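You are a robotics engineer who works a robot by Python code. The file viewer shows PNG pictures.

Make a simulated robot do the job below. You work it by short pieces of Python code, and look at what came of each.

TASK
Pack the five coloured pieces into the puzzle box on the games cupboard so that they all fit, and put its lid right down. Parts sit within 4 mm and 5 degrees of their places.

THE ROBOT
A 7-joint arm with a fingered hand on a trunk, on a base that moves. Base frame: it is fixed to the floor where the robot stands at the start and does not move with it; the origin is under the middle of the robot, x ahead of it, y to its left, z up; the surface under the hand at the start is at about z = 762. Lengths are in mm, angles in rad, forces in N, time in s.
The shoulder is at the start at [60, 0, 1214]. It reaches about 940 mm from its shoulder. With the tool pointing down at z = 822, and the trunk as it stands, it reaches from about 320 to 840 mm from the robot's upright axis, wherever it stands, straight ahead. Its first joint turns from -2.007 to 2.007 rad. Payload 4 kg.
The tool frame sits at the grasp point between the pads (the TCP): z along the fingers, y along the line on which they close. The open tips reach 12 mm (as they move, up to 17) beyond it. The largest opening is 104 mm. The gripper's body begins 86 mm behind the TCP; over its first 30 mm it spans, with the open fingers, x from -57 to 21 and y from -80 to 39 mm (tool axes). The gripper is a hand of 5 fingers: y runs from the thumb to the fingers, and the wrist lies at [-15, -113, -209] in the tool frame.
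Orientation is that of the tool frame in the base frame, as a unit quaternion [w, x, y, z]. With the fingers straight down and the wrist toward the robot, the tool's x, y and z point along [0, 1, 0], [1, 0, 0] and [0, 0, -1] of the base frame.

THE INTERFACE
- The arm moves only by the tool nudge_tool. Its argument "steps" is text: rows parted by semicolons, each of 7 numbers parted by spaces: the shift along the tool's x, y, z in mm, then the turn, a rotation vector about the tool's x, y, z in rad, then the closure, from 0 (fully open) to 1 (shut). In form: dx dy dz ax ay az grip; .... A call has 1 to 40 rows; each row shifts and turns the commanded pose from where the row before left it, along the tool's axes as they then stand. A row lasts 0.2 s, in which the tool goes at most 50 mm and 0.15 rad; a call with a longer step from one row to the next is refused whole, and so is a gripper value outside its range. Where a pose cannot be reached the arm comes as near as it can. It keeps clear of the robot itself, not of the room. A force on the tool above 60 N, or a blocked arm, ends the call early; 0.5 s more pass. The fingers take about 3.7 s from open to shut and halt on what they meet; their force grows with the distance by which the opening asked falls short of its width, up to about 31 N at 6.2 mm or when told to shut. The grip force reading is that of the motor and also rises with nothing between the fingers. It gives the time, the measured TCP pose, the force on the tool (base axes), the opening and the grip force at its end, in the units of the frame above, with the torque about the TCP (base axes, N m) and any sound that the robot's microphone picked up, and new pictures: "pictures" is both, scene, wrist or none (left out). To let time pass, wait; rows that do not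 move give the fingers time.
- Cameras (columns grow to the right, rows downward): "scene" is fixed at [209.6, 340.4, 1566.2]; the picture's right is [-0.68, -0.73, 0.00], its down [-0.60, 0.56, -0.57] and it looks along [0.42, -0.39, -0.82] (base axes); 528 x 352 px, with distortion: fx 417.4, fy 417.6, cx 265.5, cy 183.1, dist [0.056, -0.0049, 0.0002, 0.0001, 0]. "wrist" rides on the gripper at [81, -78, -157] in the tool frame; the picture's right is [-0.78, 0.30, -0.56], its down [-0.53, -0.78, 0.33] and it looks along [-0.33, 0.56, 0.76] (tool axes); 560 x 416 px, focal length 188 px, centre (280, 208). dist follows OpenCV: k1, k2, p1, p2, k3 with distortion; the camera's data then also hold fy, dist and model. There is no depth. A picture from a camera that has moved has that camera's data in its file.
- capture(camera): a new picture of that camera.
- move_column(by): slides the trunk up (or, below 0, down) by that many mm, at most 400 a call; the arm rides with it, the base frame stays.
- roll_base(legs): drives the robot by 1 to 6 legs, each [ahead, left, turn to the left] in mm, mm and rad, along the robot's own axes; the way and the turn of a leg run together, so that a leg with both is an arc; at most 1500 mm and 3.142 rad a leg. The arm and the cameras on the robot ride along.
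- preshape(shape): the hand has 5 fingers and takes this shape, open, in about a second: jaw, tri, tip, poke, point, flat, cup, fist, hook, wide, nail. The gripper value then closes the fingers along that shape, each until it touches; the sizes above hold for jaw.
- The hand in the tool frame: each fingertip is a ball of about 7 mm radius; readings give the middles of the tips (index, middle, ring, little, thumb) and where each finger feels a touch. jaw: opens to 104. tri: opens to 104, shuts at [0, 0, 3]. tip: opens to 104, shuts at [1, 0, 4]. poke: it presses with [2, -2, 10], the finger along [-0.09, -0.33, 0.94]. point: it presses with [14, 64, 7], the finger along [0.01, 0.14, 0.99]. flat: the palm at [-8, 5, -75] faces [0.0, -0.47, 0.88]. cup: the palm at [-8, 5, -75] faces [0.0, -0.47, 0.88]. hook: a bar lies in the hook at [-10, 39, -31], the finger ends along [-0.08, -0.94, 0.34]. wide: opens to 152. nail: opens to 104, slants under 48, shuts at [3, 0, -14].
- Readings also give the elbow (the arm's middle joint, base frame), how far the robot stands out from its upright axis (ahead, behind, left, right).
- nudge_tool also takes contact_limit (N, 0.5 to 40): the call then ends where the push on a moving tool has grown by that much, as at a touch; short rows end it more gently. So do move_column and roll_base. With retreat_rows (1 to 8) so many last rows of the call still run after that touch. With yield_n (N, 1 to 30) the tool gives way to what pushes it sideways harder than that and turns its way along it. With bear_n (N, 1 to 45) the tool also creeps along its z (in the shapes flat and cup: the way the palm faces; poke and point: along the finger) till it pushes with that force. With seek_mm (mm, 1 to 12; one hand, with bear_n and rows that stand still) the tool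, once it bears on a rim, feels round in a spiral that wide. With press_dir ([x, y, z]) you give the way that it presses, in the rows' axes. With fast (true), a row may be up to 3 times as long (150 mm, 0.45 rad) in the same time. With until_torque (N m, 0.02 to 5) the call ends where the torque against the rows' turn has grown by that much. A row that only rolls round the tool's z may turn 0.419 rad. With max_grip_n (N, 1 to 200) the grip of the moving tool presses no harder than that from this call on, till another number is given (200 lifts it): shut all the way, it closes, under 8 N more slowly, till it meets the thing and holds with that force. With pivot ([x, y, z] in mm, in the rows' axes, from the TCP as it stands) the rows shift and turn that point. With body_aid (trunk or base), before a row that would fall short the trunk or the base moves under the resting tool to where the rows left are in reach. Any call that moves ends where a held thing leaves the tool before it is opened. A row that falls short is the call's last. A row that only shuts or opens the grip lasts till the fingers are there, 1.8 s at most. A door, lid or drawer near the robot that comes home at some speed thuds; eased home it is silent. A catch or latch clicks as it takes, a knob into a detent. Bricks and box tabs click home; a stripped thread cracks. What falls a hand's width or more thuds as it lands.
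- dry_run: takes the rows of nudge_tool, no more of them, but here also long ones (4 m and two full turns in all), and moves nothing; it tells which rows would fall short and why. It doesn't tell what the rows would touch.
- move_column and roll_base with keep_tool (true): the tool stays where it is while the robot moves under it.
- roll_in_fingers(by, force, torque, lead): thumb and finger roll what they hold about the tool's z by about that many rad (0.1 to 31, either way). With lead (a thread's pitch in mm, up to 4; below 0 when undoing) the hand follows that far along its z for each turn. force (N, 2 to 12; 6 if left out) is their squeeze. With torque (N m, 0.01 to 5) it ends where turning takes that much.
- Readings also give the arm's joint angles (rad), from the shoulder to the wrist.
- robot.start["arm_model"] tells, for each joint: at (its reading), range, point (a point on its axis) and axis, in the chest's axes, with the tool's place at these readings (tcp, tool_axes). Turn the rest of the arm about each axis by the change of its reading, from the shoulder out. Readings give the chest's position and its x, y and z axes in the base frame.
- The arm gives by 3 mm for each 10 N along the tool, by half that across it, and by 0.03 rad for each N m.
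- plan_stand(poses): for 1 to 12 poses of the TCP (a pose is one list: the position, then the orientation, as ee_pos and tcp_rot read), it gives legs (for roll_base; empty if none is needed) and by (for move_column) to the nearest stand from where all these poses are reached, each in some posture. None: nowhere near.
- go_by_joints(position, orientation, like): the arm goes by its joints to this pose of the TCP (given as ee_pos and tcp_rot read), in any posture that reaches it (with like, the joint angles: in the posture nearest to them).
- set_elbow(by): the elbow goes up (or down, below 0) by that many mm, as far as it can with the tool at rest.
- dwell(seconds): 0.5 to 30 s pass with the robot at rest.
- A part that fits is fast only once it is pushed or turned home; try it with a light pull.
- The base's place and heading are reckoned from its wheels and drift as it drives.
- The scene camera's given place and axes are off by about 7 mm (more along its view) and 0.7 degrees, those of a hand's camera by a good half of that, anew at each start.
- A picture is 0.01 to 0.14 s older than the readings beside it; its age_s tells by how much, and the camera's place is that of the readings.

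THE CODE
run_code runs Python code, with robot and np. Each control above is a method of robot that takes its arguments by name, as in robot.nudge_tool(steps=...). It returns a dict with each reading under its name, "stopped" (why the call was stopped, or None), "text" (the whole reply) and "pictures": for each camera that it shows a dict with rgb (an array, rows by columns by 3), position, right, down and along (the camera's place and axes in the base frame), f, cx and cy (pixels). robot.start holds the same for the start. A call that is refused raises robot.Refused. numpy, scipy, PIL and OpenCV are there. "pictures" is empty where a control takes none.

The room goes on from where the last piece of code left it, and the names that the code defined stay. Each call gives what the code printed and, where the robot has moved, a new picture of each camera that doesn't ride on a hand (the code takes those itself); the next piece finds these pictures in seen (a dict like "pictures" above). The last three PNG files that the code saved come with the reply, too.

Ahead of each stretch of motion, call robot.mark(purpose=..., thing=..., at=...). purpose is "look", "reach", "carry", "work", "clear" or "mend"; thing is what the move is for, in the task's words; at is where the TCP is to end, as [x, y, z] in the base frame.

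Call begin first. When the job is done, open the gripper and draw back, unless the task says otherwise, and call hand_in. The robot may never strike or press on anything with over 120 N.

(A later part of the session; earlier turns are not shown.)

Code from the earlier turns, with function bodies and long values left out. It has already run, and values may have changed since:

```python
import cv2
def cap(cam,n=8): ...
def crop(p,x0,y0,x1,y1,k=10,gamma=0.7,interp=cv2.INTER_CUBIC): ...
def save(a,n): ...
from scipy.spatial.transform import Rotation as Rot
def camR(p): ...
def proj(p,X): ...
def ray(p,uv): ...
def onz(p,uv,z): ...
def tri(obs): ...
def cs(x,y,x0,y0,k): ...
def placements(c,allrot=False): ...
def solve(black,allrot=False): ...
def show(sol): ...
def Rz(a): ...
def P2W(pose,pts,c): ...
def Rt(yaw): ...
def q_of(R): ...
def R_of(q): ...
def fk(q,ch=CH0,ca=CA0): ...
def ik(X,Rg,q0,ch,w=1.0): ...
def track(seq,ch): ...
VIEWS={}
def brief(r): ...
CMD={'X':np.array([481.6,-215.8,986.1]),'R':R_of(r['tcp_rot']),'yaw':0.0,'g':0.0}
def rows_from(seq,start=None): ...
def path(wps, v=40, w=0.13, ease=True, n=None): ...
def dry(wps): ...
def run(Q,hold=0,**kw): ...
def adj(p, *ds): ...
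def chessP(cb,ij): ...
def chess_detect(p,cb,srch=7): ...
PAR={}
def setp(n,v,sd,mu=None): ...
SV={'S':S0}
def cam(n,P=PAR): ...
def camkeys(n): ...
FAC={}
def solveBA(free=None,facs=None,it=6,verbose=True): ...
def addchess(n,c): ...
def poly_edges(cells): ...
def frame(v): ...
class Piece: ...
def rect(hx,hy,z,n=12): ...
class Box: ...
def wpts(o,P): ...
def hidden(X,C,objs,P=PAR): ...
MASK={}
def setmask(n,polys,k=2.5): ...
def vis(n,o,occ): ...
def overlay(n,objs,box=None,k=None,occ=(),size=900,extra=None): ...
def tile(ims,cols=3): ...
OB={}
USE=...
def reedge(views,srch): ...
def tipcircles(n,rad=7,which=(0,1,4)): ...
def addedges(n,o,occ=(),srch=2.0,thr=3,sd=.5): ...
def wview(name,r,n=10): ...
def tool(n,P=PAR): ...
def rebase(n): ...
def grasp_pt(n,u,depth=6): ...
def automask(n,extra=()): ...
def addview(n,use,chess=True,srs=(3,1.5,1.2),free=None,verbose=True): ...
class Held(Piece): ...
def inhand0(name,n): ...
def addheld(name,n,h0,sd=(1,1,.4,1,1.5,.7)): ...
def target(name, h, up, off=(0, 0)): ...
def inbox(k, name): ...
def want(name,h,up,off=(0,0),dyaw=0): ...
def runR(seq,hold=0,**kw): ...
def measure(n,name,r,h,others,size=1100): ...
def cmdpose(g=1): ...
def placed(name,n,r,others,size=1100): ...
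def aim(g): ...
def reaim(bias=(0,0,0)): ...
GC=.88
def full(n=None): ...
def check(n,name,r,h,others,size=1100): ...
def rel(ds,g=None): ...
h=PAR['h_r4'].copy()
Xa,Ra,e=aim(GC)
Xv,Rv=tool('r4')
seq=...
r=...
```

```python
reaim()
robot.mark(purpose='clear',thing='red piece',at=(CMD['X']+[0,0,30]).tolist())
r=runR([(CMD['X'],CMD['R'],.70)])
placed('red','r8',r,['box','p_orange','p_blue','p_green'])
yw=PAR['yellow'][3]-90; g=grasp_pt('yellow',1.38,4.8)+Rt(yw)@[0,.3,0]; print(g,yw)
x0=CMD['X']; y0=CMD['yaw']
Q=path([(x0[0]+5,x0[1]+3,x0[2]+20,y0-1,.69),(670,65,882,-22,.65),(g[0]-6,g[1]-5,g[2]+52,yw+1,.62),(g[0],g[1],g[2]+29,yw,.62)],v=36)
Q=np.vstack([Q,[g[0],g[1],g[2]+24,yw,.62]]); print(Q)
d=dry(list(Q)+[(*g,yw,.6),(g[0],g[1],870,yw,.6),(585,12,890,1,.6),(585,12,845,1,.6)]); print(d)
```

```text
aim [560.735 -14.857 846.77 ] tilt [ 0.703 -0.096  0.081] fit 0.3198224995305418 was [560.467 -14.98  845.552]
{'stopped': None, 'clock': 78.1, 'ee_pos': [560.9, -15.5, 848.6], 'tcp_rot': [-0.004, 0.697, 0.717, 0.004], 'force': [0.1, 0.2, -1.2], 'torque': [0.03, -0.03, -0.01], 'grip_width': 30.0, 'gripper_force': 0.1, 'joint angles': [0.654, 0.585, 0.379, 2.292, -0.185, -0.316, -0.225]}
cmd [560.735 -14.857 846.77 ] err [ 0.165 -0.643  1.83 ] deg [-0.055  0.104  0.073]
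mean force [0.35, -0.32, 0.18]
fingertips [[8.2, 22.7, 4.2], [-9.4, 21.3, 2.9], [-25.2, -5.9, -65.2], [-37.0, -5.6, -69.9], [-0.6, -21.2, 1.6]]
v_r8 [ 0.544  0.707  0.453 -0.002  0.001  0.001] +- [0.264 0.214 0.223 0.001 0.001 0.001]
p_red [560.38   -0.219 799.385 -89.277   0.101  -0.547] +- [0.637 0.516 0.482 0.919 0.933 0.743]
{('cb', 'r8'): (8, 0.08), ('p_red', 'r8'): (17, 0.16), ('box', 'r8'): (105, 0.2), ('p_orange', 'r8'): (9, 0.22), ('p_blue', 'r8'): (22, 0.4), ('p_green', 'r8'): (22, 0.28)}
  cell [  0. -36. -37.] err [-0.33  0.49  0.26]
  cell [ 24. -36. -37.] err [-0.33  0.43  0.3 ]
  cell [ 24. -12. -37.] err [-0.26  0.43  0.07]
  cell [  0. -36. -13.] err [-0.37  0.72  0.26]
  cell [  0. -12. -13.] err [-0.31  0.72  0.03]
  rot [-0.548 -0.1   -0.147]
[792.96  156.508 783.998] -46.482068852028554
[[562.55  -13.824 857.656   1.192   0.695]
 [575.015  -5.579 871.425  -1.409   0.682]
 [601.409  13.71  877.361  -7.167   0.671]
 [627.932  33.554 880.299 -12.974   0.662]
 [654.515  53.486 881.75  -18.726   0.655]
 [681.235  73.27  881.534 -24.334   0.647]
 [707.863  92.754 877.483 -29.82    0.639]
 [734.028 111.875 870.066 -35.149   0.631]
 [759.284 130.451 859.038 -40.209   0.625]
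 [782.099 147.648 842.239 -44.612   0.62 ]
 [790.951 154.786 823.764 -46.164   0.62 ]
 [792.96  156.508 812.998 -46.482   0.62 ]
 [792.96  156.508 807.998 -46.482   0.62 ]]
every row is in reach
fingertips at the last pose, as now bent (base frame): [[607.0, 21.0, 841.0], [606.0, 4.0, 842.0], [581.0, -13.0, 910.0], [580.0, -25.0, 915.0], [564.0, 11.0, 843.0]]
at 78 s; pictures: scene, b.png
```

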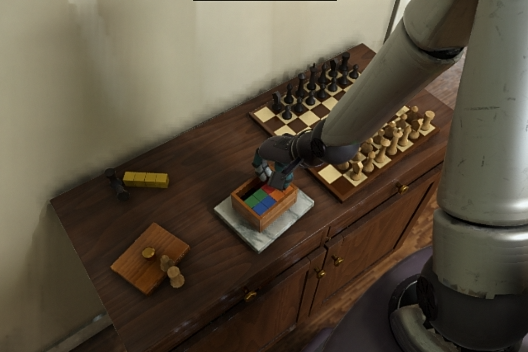

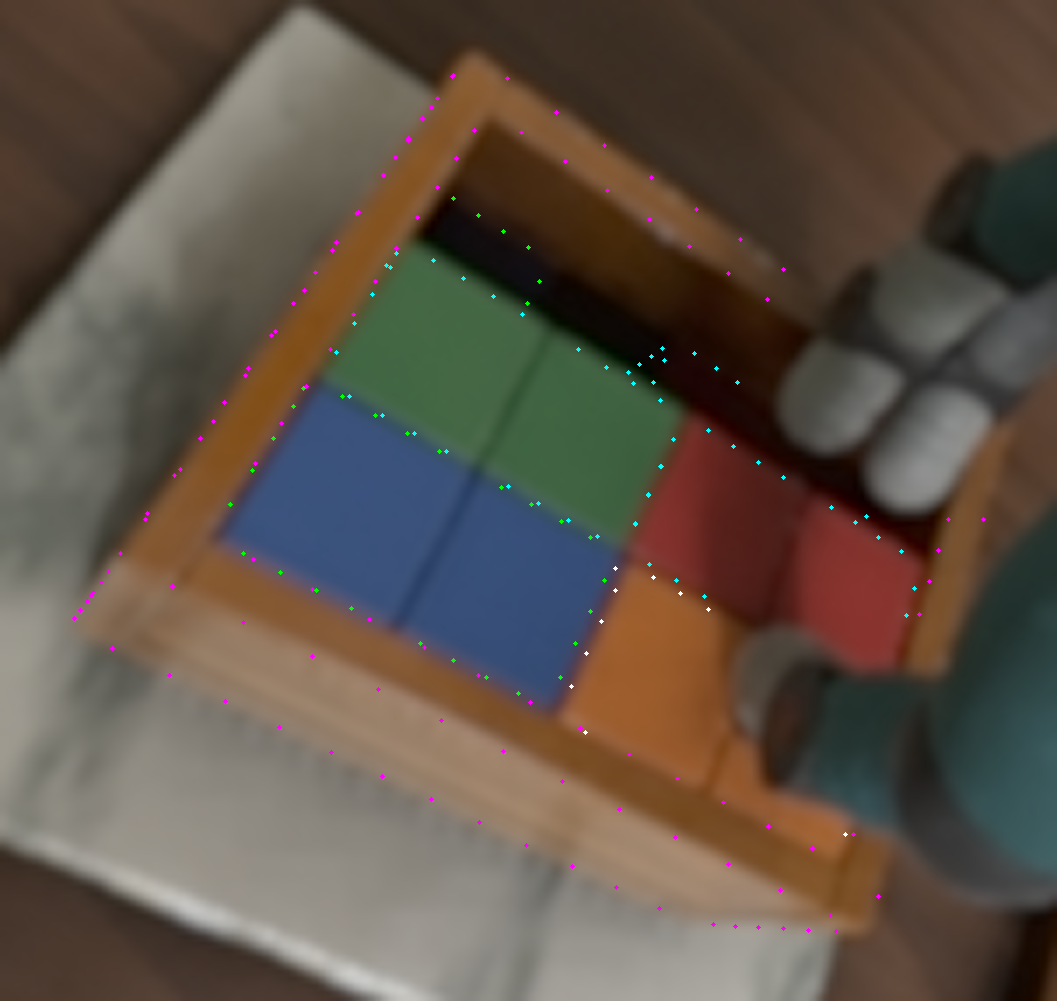

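```python
robot.mark(purpose='reach',thing='yellow piece',at=g.tolist())
r=run(Q); wview('y1',r); addview('y1',['yellow'],chess=True,srs=(4,2,1.2))
print(PAR['yellow'],PAR['v_y1'],tool('y1')[0]-CMD['X'])
save(overlay('y1',[OB[a] for a in USE['y1']],box=(0,0,560,416),k=3),'b.png')
SV['S4']=cap('scene',12)
save(crop(SV['S4'],228,160,302,234,13),'c.png')
```

```text
{'stopped': None, 'clock': 81.2, 'ee_pos': [791.2, 157.9, 807.5], 'tcp_rot': [-0.001, 0.929, 0.37, -0.004], 'force': [-0.3, 0.3, 0.0], 'torque': [-0.03, -0.02, 0.02], 'grip_width': 40.3, 'gripper_force': 0.1, 'joint angles': [-0.906, 1.447, -1.182, 1.274, 0.86, 0.707, 0.787]}
cmd [792.96  156.508 807.998] err [-1.76   1.392 -0.498] deg [-0.063  0.468 -0.085]
v_y1 [-0.03  -0.538  0.326  0.     0.     0.001] +- [0.373 0.317 0.536 0.001 0.001 0.001]
{('cb', 'y1'): (2, 0.03), ('yellow', 'y1'): (35, 0.11)}
[768.736 133.919 775.     43.518] [-0.03  -0.538  0.326  0.     0.     0.001] [-0.593  1.035 -1.09 ]
at 81 s; pictures: scene, b.png, c.png
```

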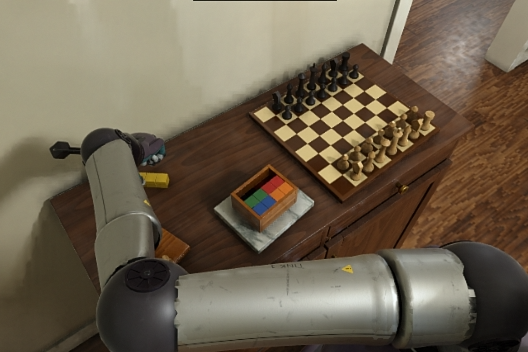

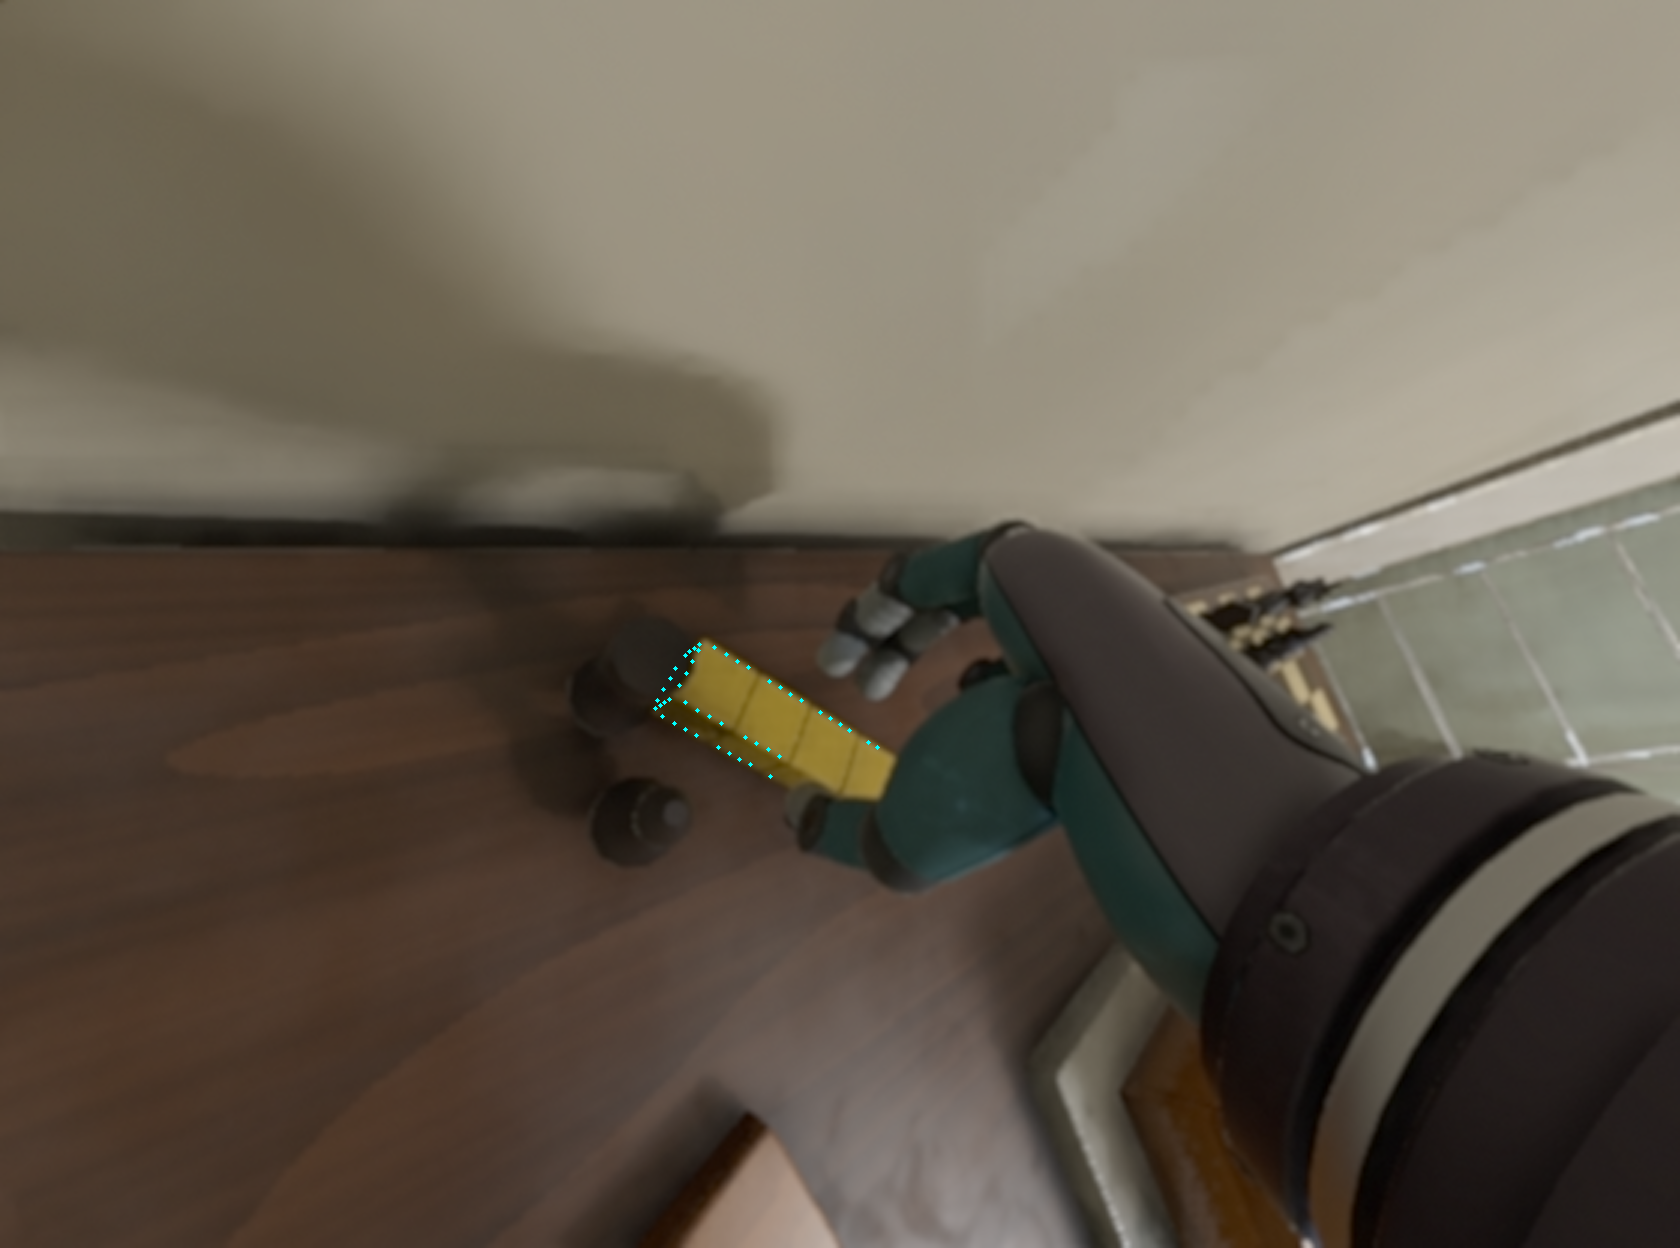

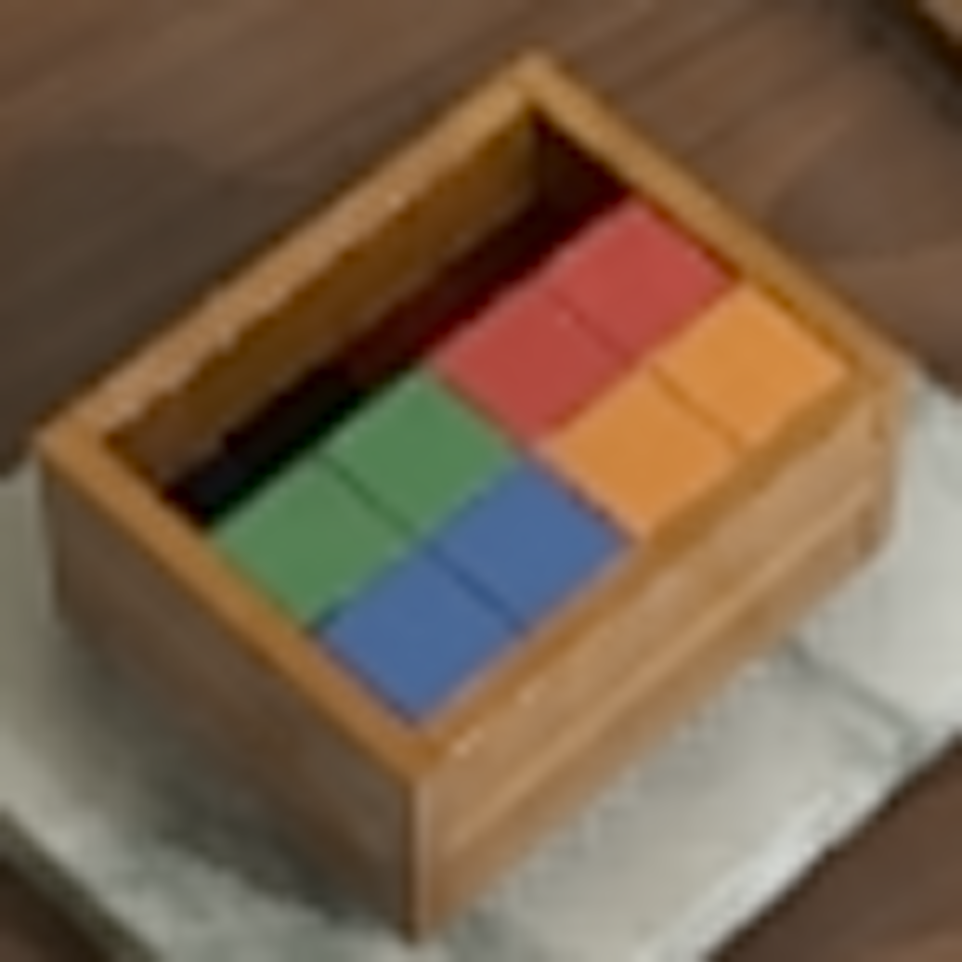

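```python
e=tool('y1')[0]-CMD['X']; CMD['X']=CMD['X']+e*.7
yw=PAR['yellow'][3]-90; g=grasp_pt('yellow',1.38,5.0)+Rt(yw)@[0,.3,0]
Q=path([(g[0],g[1],g[2]+10,yw,.64),(*g,yw,.66)],v=12)
r=run(Q); wview('y2',r); addview('y2',['yellow'],chess=False)
H0=inhand0('yellow','y2'); print(H0, tool('y2')[0]-g)
if abs(tool('y2')[0]-g).max()<1.6:
    r=runR([(CMD['X'],CMD['R'],GC)],max_grip_n=12)
    wview('y3',r); k=addheld('yellow','y3',H0); addview('y3',[k],chess=False,free=[k]); h=PAR[k].copy()
    save(overlay('y3',[OB[k]],box=(170,180,320,300),size=1200),'b.png')
```

```text
{'stopped': None, 'clock': 82.5, 'ee_pos': [792.4, 156.4, 783.8], 'tcp_rot': [-0.002, 0.928, 0.371, -0.003], 'force': [0.6, -0.4, -0.4], 'torque': [-0.04, -0.02, 0.01], 'grip_width': 31.8, 'gripper_force': 0.0, 'joint angles': [-0.894, 1.485, -1.157, 1.255, 0.867, 0.679, 0.81]}
cmd [792.96  156.508 783.798] err [-0.56  -0.108  0.002] deg [0.085 0.404 0.064]
v_y2 [-0.841  0.985 -0.293 -0.001 -0.001 -0.   ] +- [0.358 0.301 0.635 0.001 0.001 0.001]
{('yellow', 'y2'): (31, 0.1)}
[  2.563 -33.873  -8.722  90.042  -0.285  -0.293] [-1.346  2.578 -1.339]
at 82 s; pictures: scene
```

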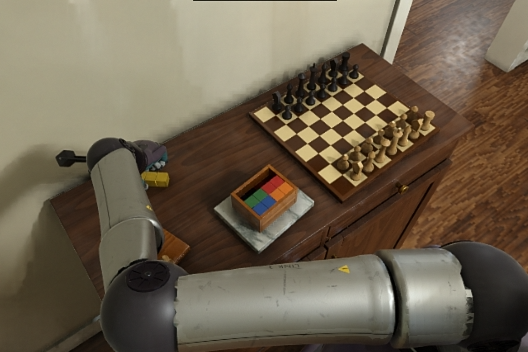

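```python
a=overlay('y2',[OB['yellow']],box=(170,180,320,300),size=800)
v=PAR['v_y2'].copy(); PAR['v_y2']=np.zeros(6); print(tool('y2')[0]-g)
b=overlay('y2',[OB['yellow']],box=(170,180,320,300),size=800); PAR['v_y2']=v
save(tile([a,b],2),'b.png'); print(r['fingertips'])
```

```text
[-0.571  1.399 -0.648]
[[8.5, 23.9, 3.8], [-9.1, 23.6, 4.0], [-25.5, -6.7, -57.2], [-36.1, -7.6, -61.5], [0.0, -23.9, 2.7]]
at 82 s; pictures: b.png
```

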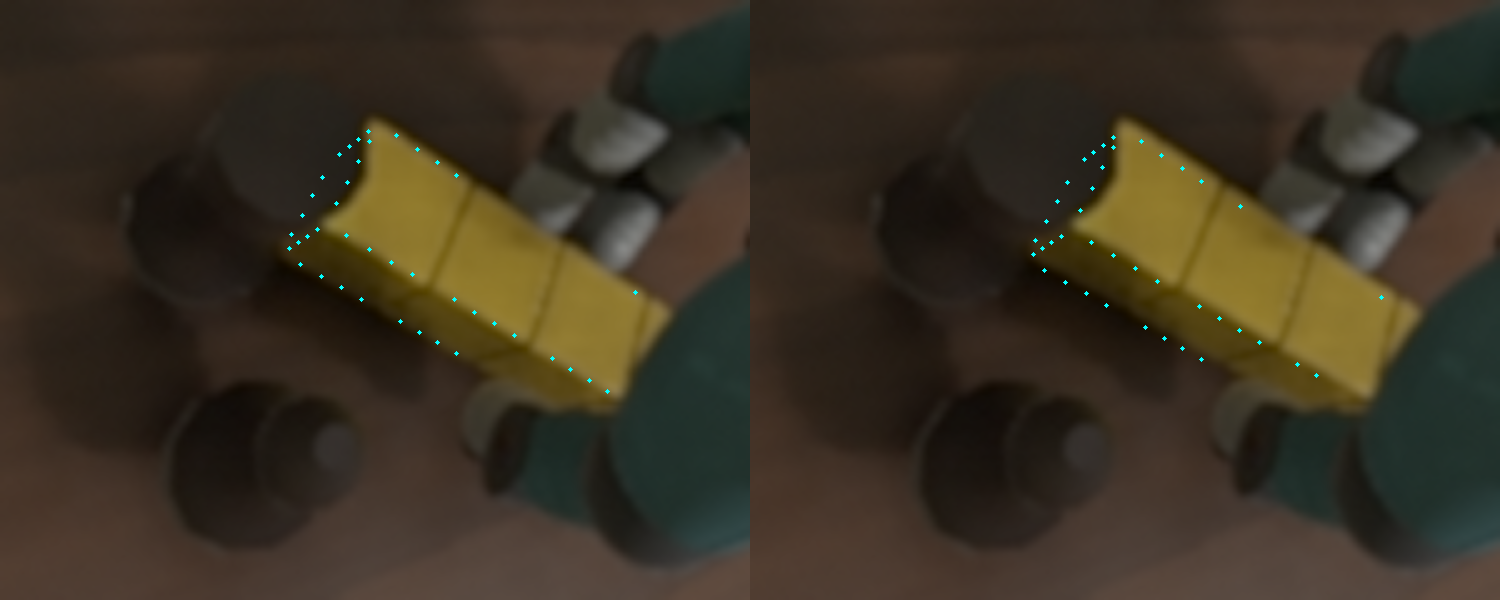

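```python
Xn=CMD['X']+CMD['R']@np.array([0,2.2,-.9])
r=runR([(Xn,CMD['R'],.70),(Xn,CMD['R'],GC)],max_grip_n=12)
wview('y3',r); PAR['v_y3']=PAR['v_y2'].copy(); H0=inhand0('yellow','y3'); print(H0)
k=addheld('yellow','y3',H0); automask('y3'); cv2.circle(MASK['y3'],(227,211),20,1,-1); USE['y3']=[k]
for sr in (3,1.5): reedge(['y3'],sr); solveBA(free=[k],it=3,verbose=sr<2)
h=PAR[k].copy()
save(overlay('y3',[OB[k]],box=(170,180,320,300),size=1200),'b.png')
```

```text
{'stopped': None, 'clock': 84.1, 'ee_pos': [793.9, 154.0, 783.4], 'tcp_rot': [-0.002, 0.928, 0.371, -0.003], 'force': [0.7, 0.5, 0.0], 'torque': [-0.02, -0.01, 0.02], 'grip_width': 18.1, 'gripper_force': 11.9, 'joint angles': [-0.887, 1.484, -1.157, 1.251, 0.866, 0.679, 0.805]}
cmd [794.474 154.912 784.698] err [-0.574 -0.912 -1.298] deg [0.085 0.404 0.064]
fingertips [[9.3, 16.0, 3.8], [-8.1, 17.3, 4.0], [-25.1, -6.6, -61.4], [-36.0, -7.7, -66.7], [0.0, -16.6, 3.6]]
touch [[7.7, 11.2, 4.0], [-7.7, 12.2, 4.0], None, None, [0.4, -12.3, 3.1]]
[ -1.747 -34.47   -9.499  90.05   -0.201  -0.315]
h_y3 [ -0.744 -34.054  -9.457  90.224   0.298  -0.154] +- [0.628 0.856 0.39  0.558 0.753 0.617]
{('h_y3', 'y3'): (18, 0.25)}
at 84 s; pictures: scene, b.png
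```

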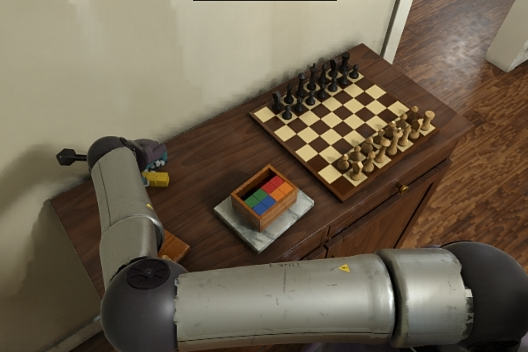

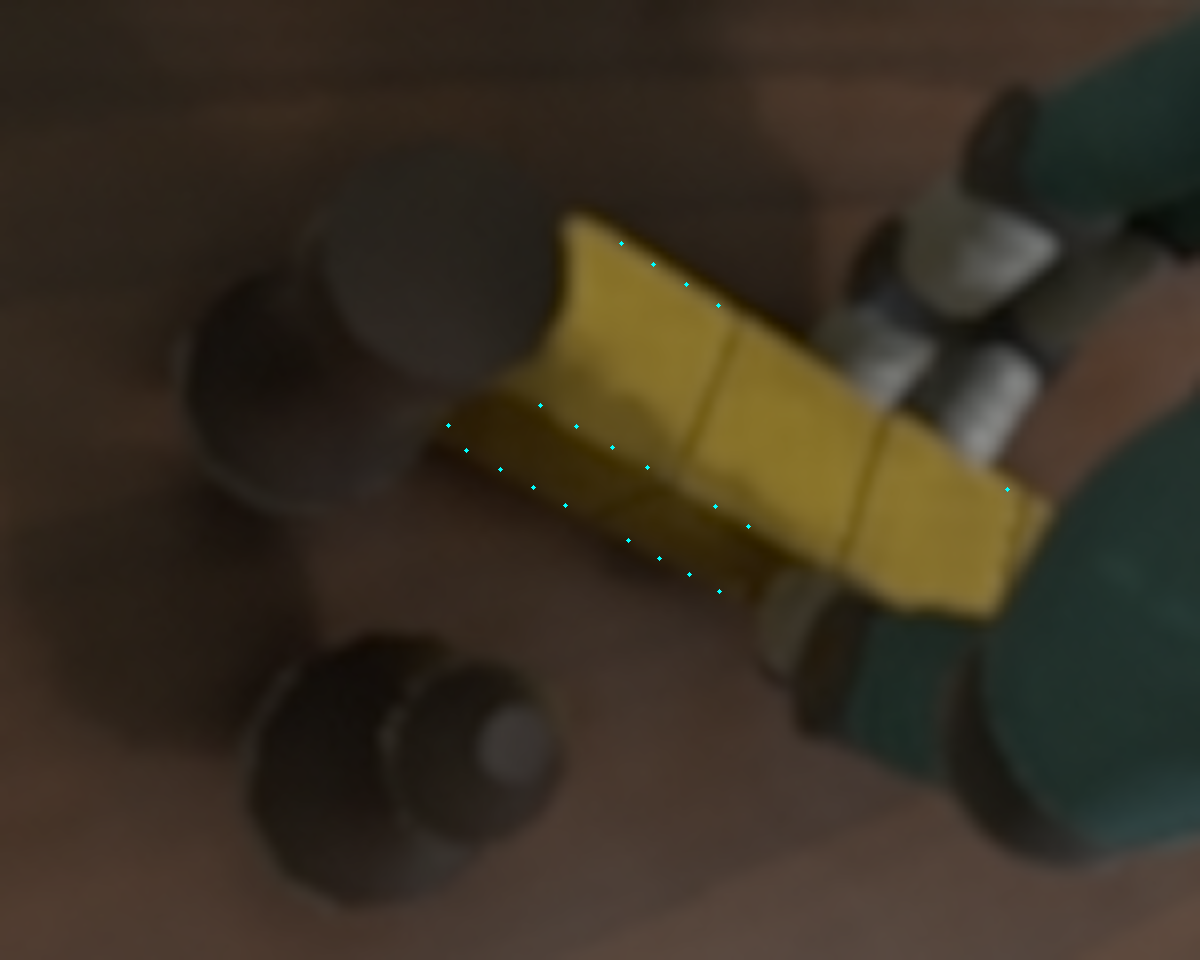

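```python
reaim((.1,.5,-.1))
X,y=target('yellow',h,24.4+5,(0,0)); print(X,y)
robot.mark(purpose='carry',thing='yellow piece',at=target('yellow',h,14)[0].tolist())
x0=CMD['X']; y0=CMD['yaw']
Q=path([(x0[0]-2,x0[1]-4,x0[2]+18,y0,GC),(x0[0]-22,x0[1]-28,x0[2]+62,y0+3,GC),(680,65,892,-19,GC),(X[0]+4,X[1]+2,X[2]+16,y-1,GC),(X[0],X[1],X[2]+6,y,GC)],v=32)
Q=np.vstack([Q,[X[0],X[1],X[2]+2,y,GC],[*X,y,GC]]); print(Q); d=dry(Q); print(d)
if d.startswith('every'):
    r=run(Q,hold=1); print(r['fingertips'],r['touch'])
    h=measure('y4','yellow',r,h,['box','p_orange','p_blue','p_green','p_red'],1300)
```

```text
aim [794.832 154.494 785.542] tilt [-0.014  0.016 -0.038] fit 0.3420205877006123 was [794.474 154.912 784.698]
[585.373   9.726 862.116] 0.6457153547896155
[[794.079 153.051 795.665 -46.52    0.88 ]
 [790.079 146.659 815.087 -46.285   0.88 ]
 [778.307 132.549 840.348 -44.437   0.88 ]
 [760.021 115.987 859.507 -40.695   0.88 ]
 [737.467 100.359 874.584 -34.574   0.88 ]
 [712.648  84.919 885.8   -27.527   0.88 ]
 [686.401  68.972 891.718 -20.534   0.88 ]
 [659.742  52.529 891.464 -14.593   0.88 ]
 [632.927  36.476 889.227  -9.213   0.88 ]
 [606.146  20.936 884.511  -3.935   0.88 ]
 [588.918  11.492 877.718  -0.245   0.88 ]
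 [585.373   9.726 868.116   0.646   0.88 ]
 [585.373   9.726 864.116   0.646   0.88 ]
 [585.373   9.726 862.116   0.646   0.88 ]]
every row is in reach
fingertips at the last pose, as now bent (base frame): [[602.0, 18.0, 858.0], [603.0, 1.0, 858.0], [579.0, -16.0, 924.0], [578.0, -27.0, 929.0], [569.0, 9.0, 859.0]]
{'stopped': None, 'clock': 87.7, 'ee_pos': [584.3, 9.2, 862.7], 'tcp_rot': [-0.002, 0.704, 0.71, -0.004], 'force': [0.0, 0.8, -0.2], 'torque': [-0.03, 0.01, 0.0], 'grip_width': 18.0, 'gripper_force': 11.8, 'joint angles': [0.541, 0.545, 0.386, 2.239, 0.115, -0.246, -0.401]}
cmd [585.373   9.726 862.116] err [-1.073 -0.526  0.584] deg [-0.165  0.485 -0.159]
[[7.4, 17.4, 4.4], [-9.7, 17.1, 4.9], [-25.1, -4.1, -66.5], [-36.9, -6.0, -70.1], [0.0, -16.6, 3.6]] [[8.7, 11.3, 4.2], [-8.9, 12.0, 4.1], None, None, [0.1, -11.8, 3.1]]
v_y4 [-0.784  0.156  0.403  0.    -0.     0.001] +- [0.248 0.211 0.252 0.001 0.001 0.001]
h_y4 [ -0.623 -32.707  -9.42   90.45   -0.35   -0.404] +- [0.484 0.225 0.389 0.417 0.66  0.477]
{('cb', 'y4'): (18, 0.11), ('h_y4', 'y4'): (33, 0.11), ('box', 'y4'): (86, 0.25), ('p_orange', 'y4'): (21, 0.17), ('p_blue', 'y4'): (20, 0.46), ('p_green', 'y4'): (18, 0.1), ('p_red', 'y4'): (7, 0.36)}
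  cell [ 24. -36. -13.] err [ 0.51  1.19 29.84]
  cell [ 24. -12. -13.] err [ 0.46  1.19 30.  ]
  cell [ 24.  12. -13.] err [ 0.4   1.19 30.16]
  cell [ 24.  36. -13.] err [ 0.34  1.19 30.32]
  rot [ 0.383 -0.025  0.143]
tool [585.865   9.582 862.596] minus cmd [ 0.492 -0.145  0.481]
at 88 s; pictures: scene, b.png
```

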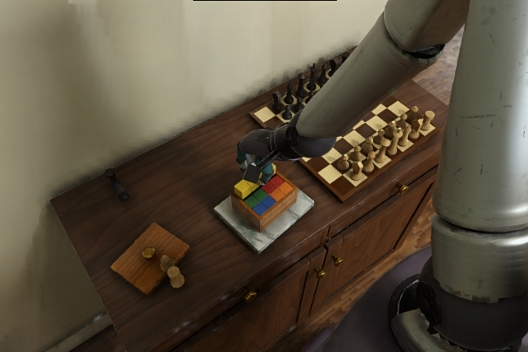

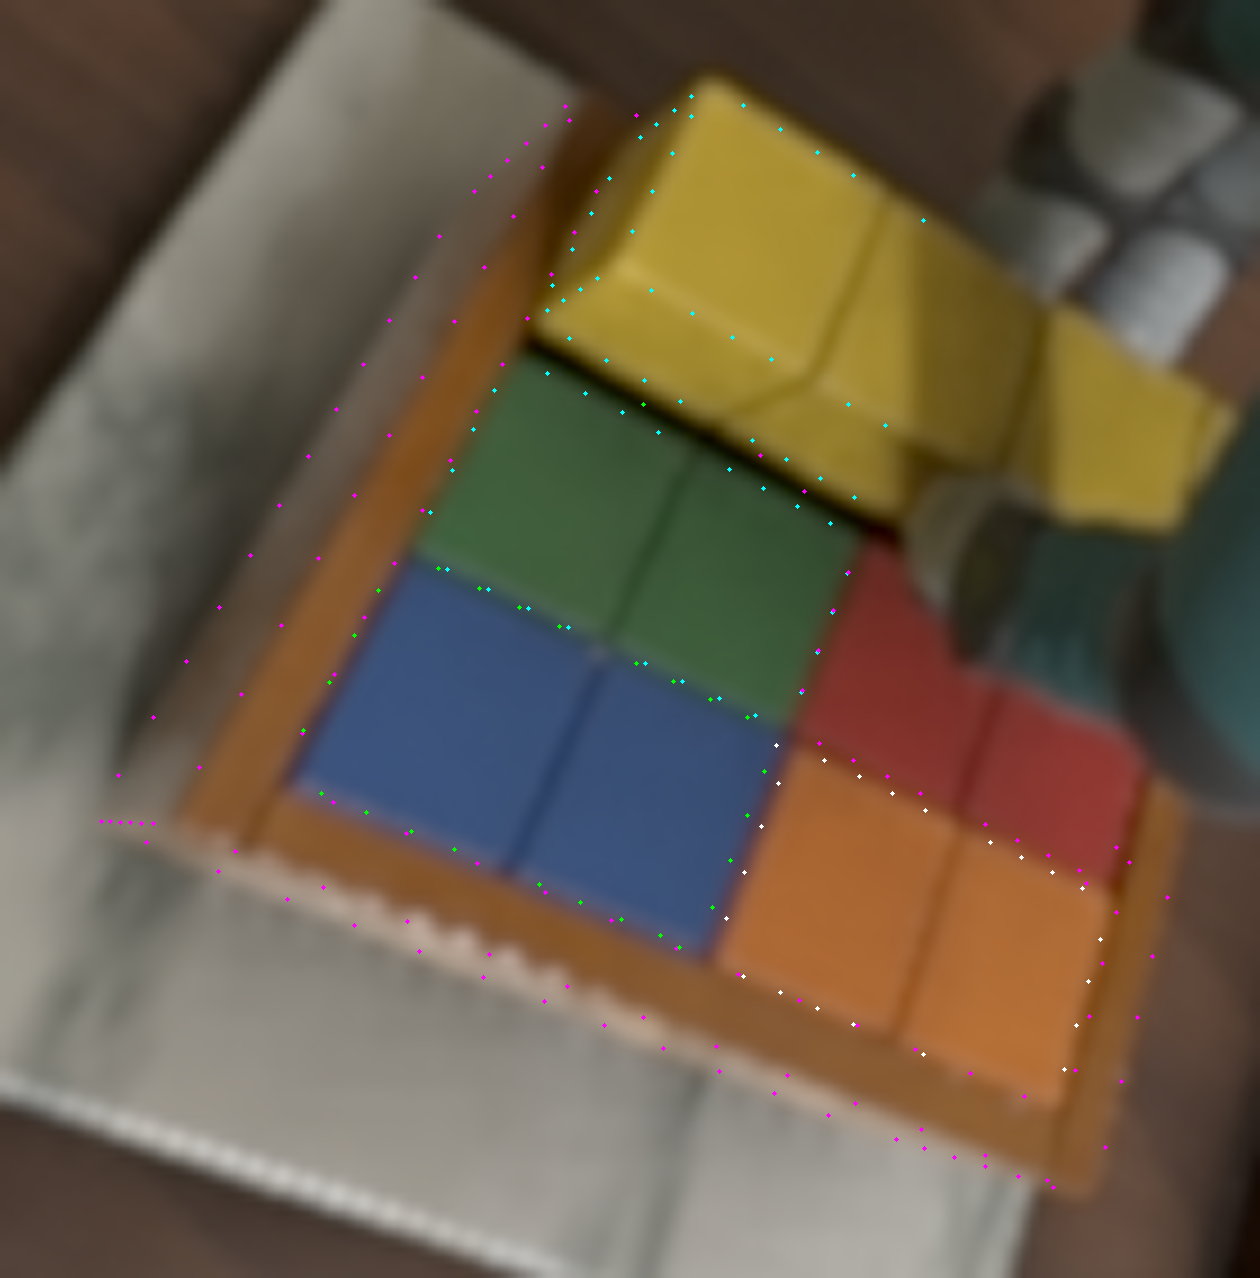

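```python
Xa,Ra,e=aim(GC); Xv,Rv=tool('y4'); print(Xv-Xa,np.degrees(Rot.from_matrix(Rv@Ra.T).as_rotvec()))
rebase('y4')
r=runR([(*want('yellow',h,u,(-.2,0)),GC) for u in (28.5,27,25.5,24,22.5,21,19,17,15.5,14.8)],hold=2,contact_limit=2)
check('y5','yellow',r,h,['box','p_orange','p_blue','p_green','p_red'])
```

```text
[ 0.559  0.289 -0.336] [-0.101  0.258 -0.137]
rebase [585.865   9.582 862.596] 0.5638376517238972 [-0.027  0.324]
{'stopped': "stopped in row 11: the force on the tool changed by as much as was asked; the commanded pose now lies on the row's line, as far along as the tool got", 'clock': 90.3, 'ee_pos': [585.3, 7.7, 848.9], 'tcp_rot': [0.001, 0.703, 0.711, -0.003], 'force': [-0.3, 1.1, -0.6], 'torque': [0.02, 0.04, 0.01], 'grip_width': 18.0, 'gripper_force': 12.4, 'joint angles': [0.527, 0.592, 0.368, 2.241, 0.108, -0.302, -0.407]}
cmd [585.253   8.439 847.339] err [ 0.047 -0.739  1.561] deg [ 0.085 -0.182  0.229]
fingertips [[7.9, 16.6, 4.7], [-9.7, 17.1, 4.9], [-25.1, -4.1, -66.5], [-36.9, -6.0, -70.1], [0.0, -16.6, 3.6]]
touch [[7.6, 12.2, 3.7], [-9.7, 12.2, 4.2], None, None, [-0.3, -12.8, 3.2]]
v_y5 [-0.898  0.353  0.289 -0.    -0.001  0.001] +- [0.234 0.202 0.243 0.001 0.001 0.001]
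h_y5 [ -0.627 -32.74   -9.415  90.472  -0.36   -0.426] +- [0.132 0.125 0.099 0.121 0.197 0.175]
{('cb', 'y5'): (12, 0.13), ('h_y5', 'y5'): (18, 0.12), ('box', 'y5'): (90, 0.19), ('p_orange', 'y5'): (20, 0.12), ('p_blue', 'y5'): (20, 0.36), ('p_green', 'y5'): (17, 0.27), ('p_red', 'y5'): (8, 0.43)}
  cell [ 24. -36. -13.] err [-0.23  0.46 15.45]
  cell [ 24. -12. -13.] err [-0.32  0.46 15.45]
  cell [ 24.  12. -13.] err [-0.4   0.46 15.45]
  cell [ 24.  36. -13.] err [-0.49  0.46 15.44]
  rot [-0.004 -0.284  0.203]
tool [585.072   8.934 847.972] minus cmd [-0.181  0.495  0.633]
at 90 s; pictures: scene, b.png
```

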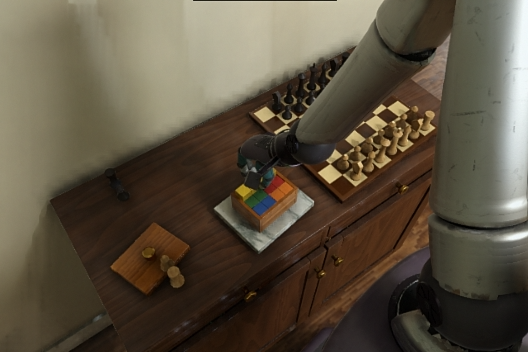

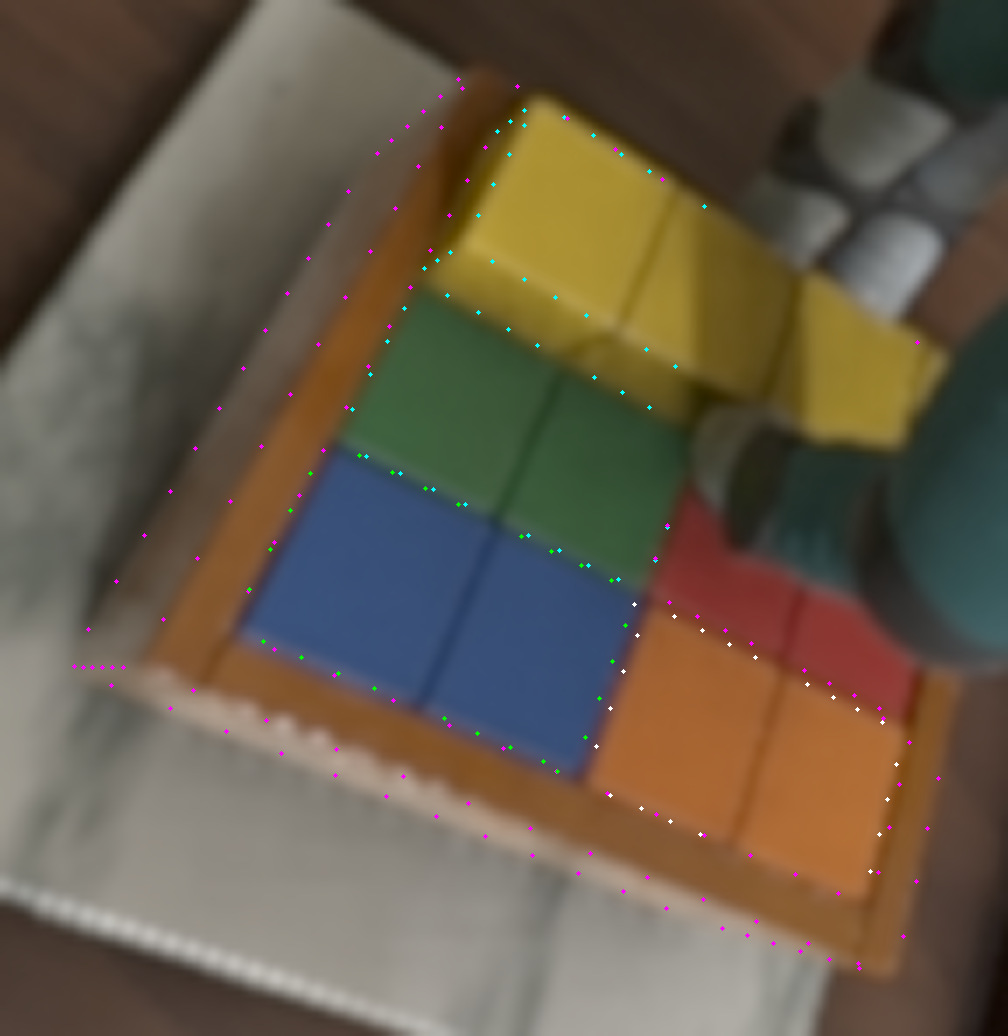

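```python
reaim()
robot.mark(purpose='clear',thing='yellow piece',at=(CMD['X']+[0,0,30]).tolist())
r=runR([(CMD['X'],CMD['R'],.70)])
placed('yellow','y6',r,['box','p_orange','p_blue','p_green','p_red'])
save(tile([crop(VIEWS['r1'],80,0,250,160,5),crop(VIEWS['r2'],80,0,250,160,5),crop(VIEWS['o4'],290,310,396,416,8),crop(VIEWS['g7'],290,310,396,416,8)],2),'a.png')
```

```text
aim [584.723   8.493 849.294] tilt [-0.4    0.109  0.259] fit 0.3649557134866097 was [585.253   8.439 847.339]
{'stopped': None, 'clock': 91.7, 'ee_pos': [585.4, 7.8, 849.2], 'tcp_rot': [0.002, 0.703, 0.711, -0.004], 'force': [0.0, -0.1, -0.2], 'torque': [0.0, 0.0, 0.0], 'grip_width': 29.4, 'gripper_force': 0.0, 'joint angles': [0.527, 0.592, 0.368, 2.241, 0.108, -0.302, -0.407]}
cmd [584.723   8.493 849.294] err [ 0.677 -0.693 -0.094] deg [-0.087  0.051 -0.031]
mean force [-0.05, -0.29, 0.0]
fingertips [[7.8, 21.9, 4.7], [-8.5, 22.7, 4.2], [-25.2, -8.3, -56.6], [-36.1, -8.7, -64.3], [0.8, -22.7, 3.5]]
v_y6 [-0.535  0.054 -0.123  0.    -0.001  0.002] +- [0.233 0.201 0.233 0.001 0.001 0.001]
p_yellow [585.706 -24.874 823.422  91.215  -0.212  -0.153] +- [0.461 0.512 0.487 0.512 0.864 0.868]
{('cb', 'y6'): (14, 0.1), ('p_yellow', 'y6'): (25, 0.02), ('box', 'y6'): (101, 0.23), ('p_orange', 'y6'): (20, 0.24), ('p_blue', 'y6'): (20, 0.49), ('p_green', 'y6'): (16, 0.34), ('p_red', 'y6'): (1, 0.36)}
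  cell [ 24. -36. -13.] err [ 0.68 -0.55  0.07]
  cell [ 24. -12. -13.] err [ 0.54 -0.55  0.13]
  cell [ 24.  12. -13.] err [ 0.4  -0.55  0.19]
  cell [ 24.  36. -13.] err [ 0.25 -0.55  0.26]
  rot [ 0.153 -0.212  0.345]
at 92 s; pictures: scene, b.png, a.png
```

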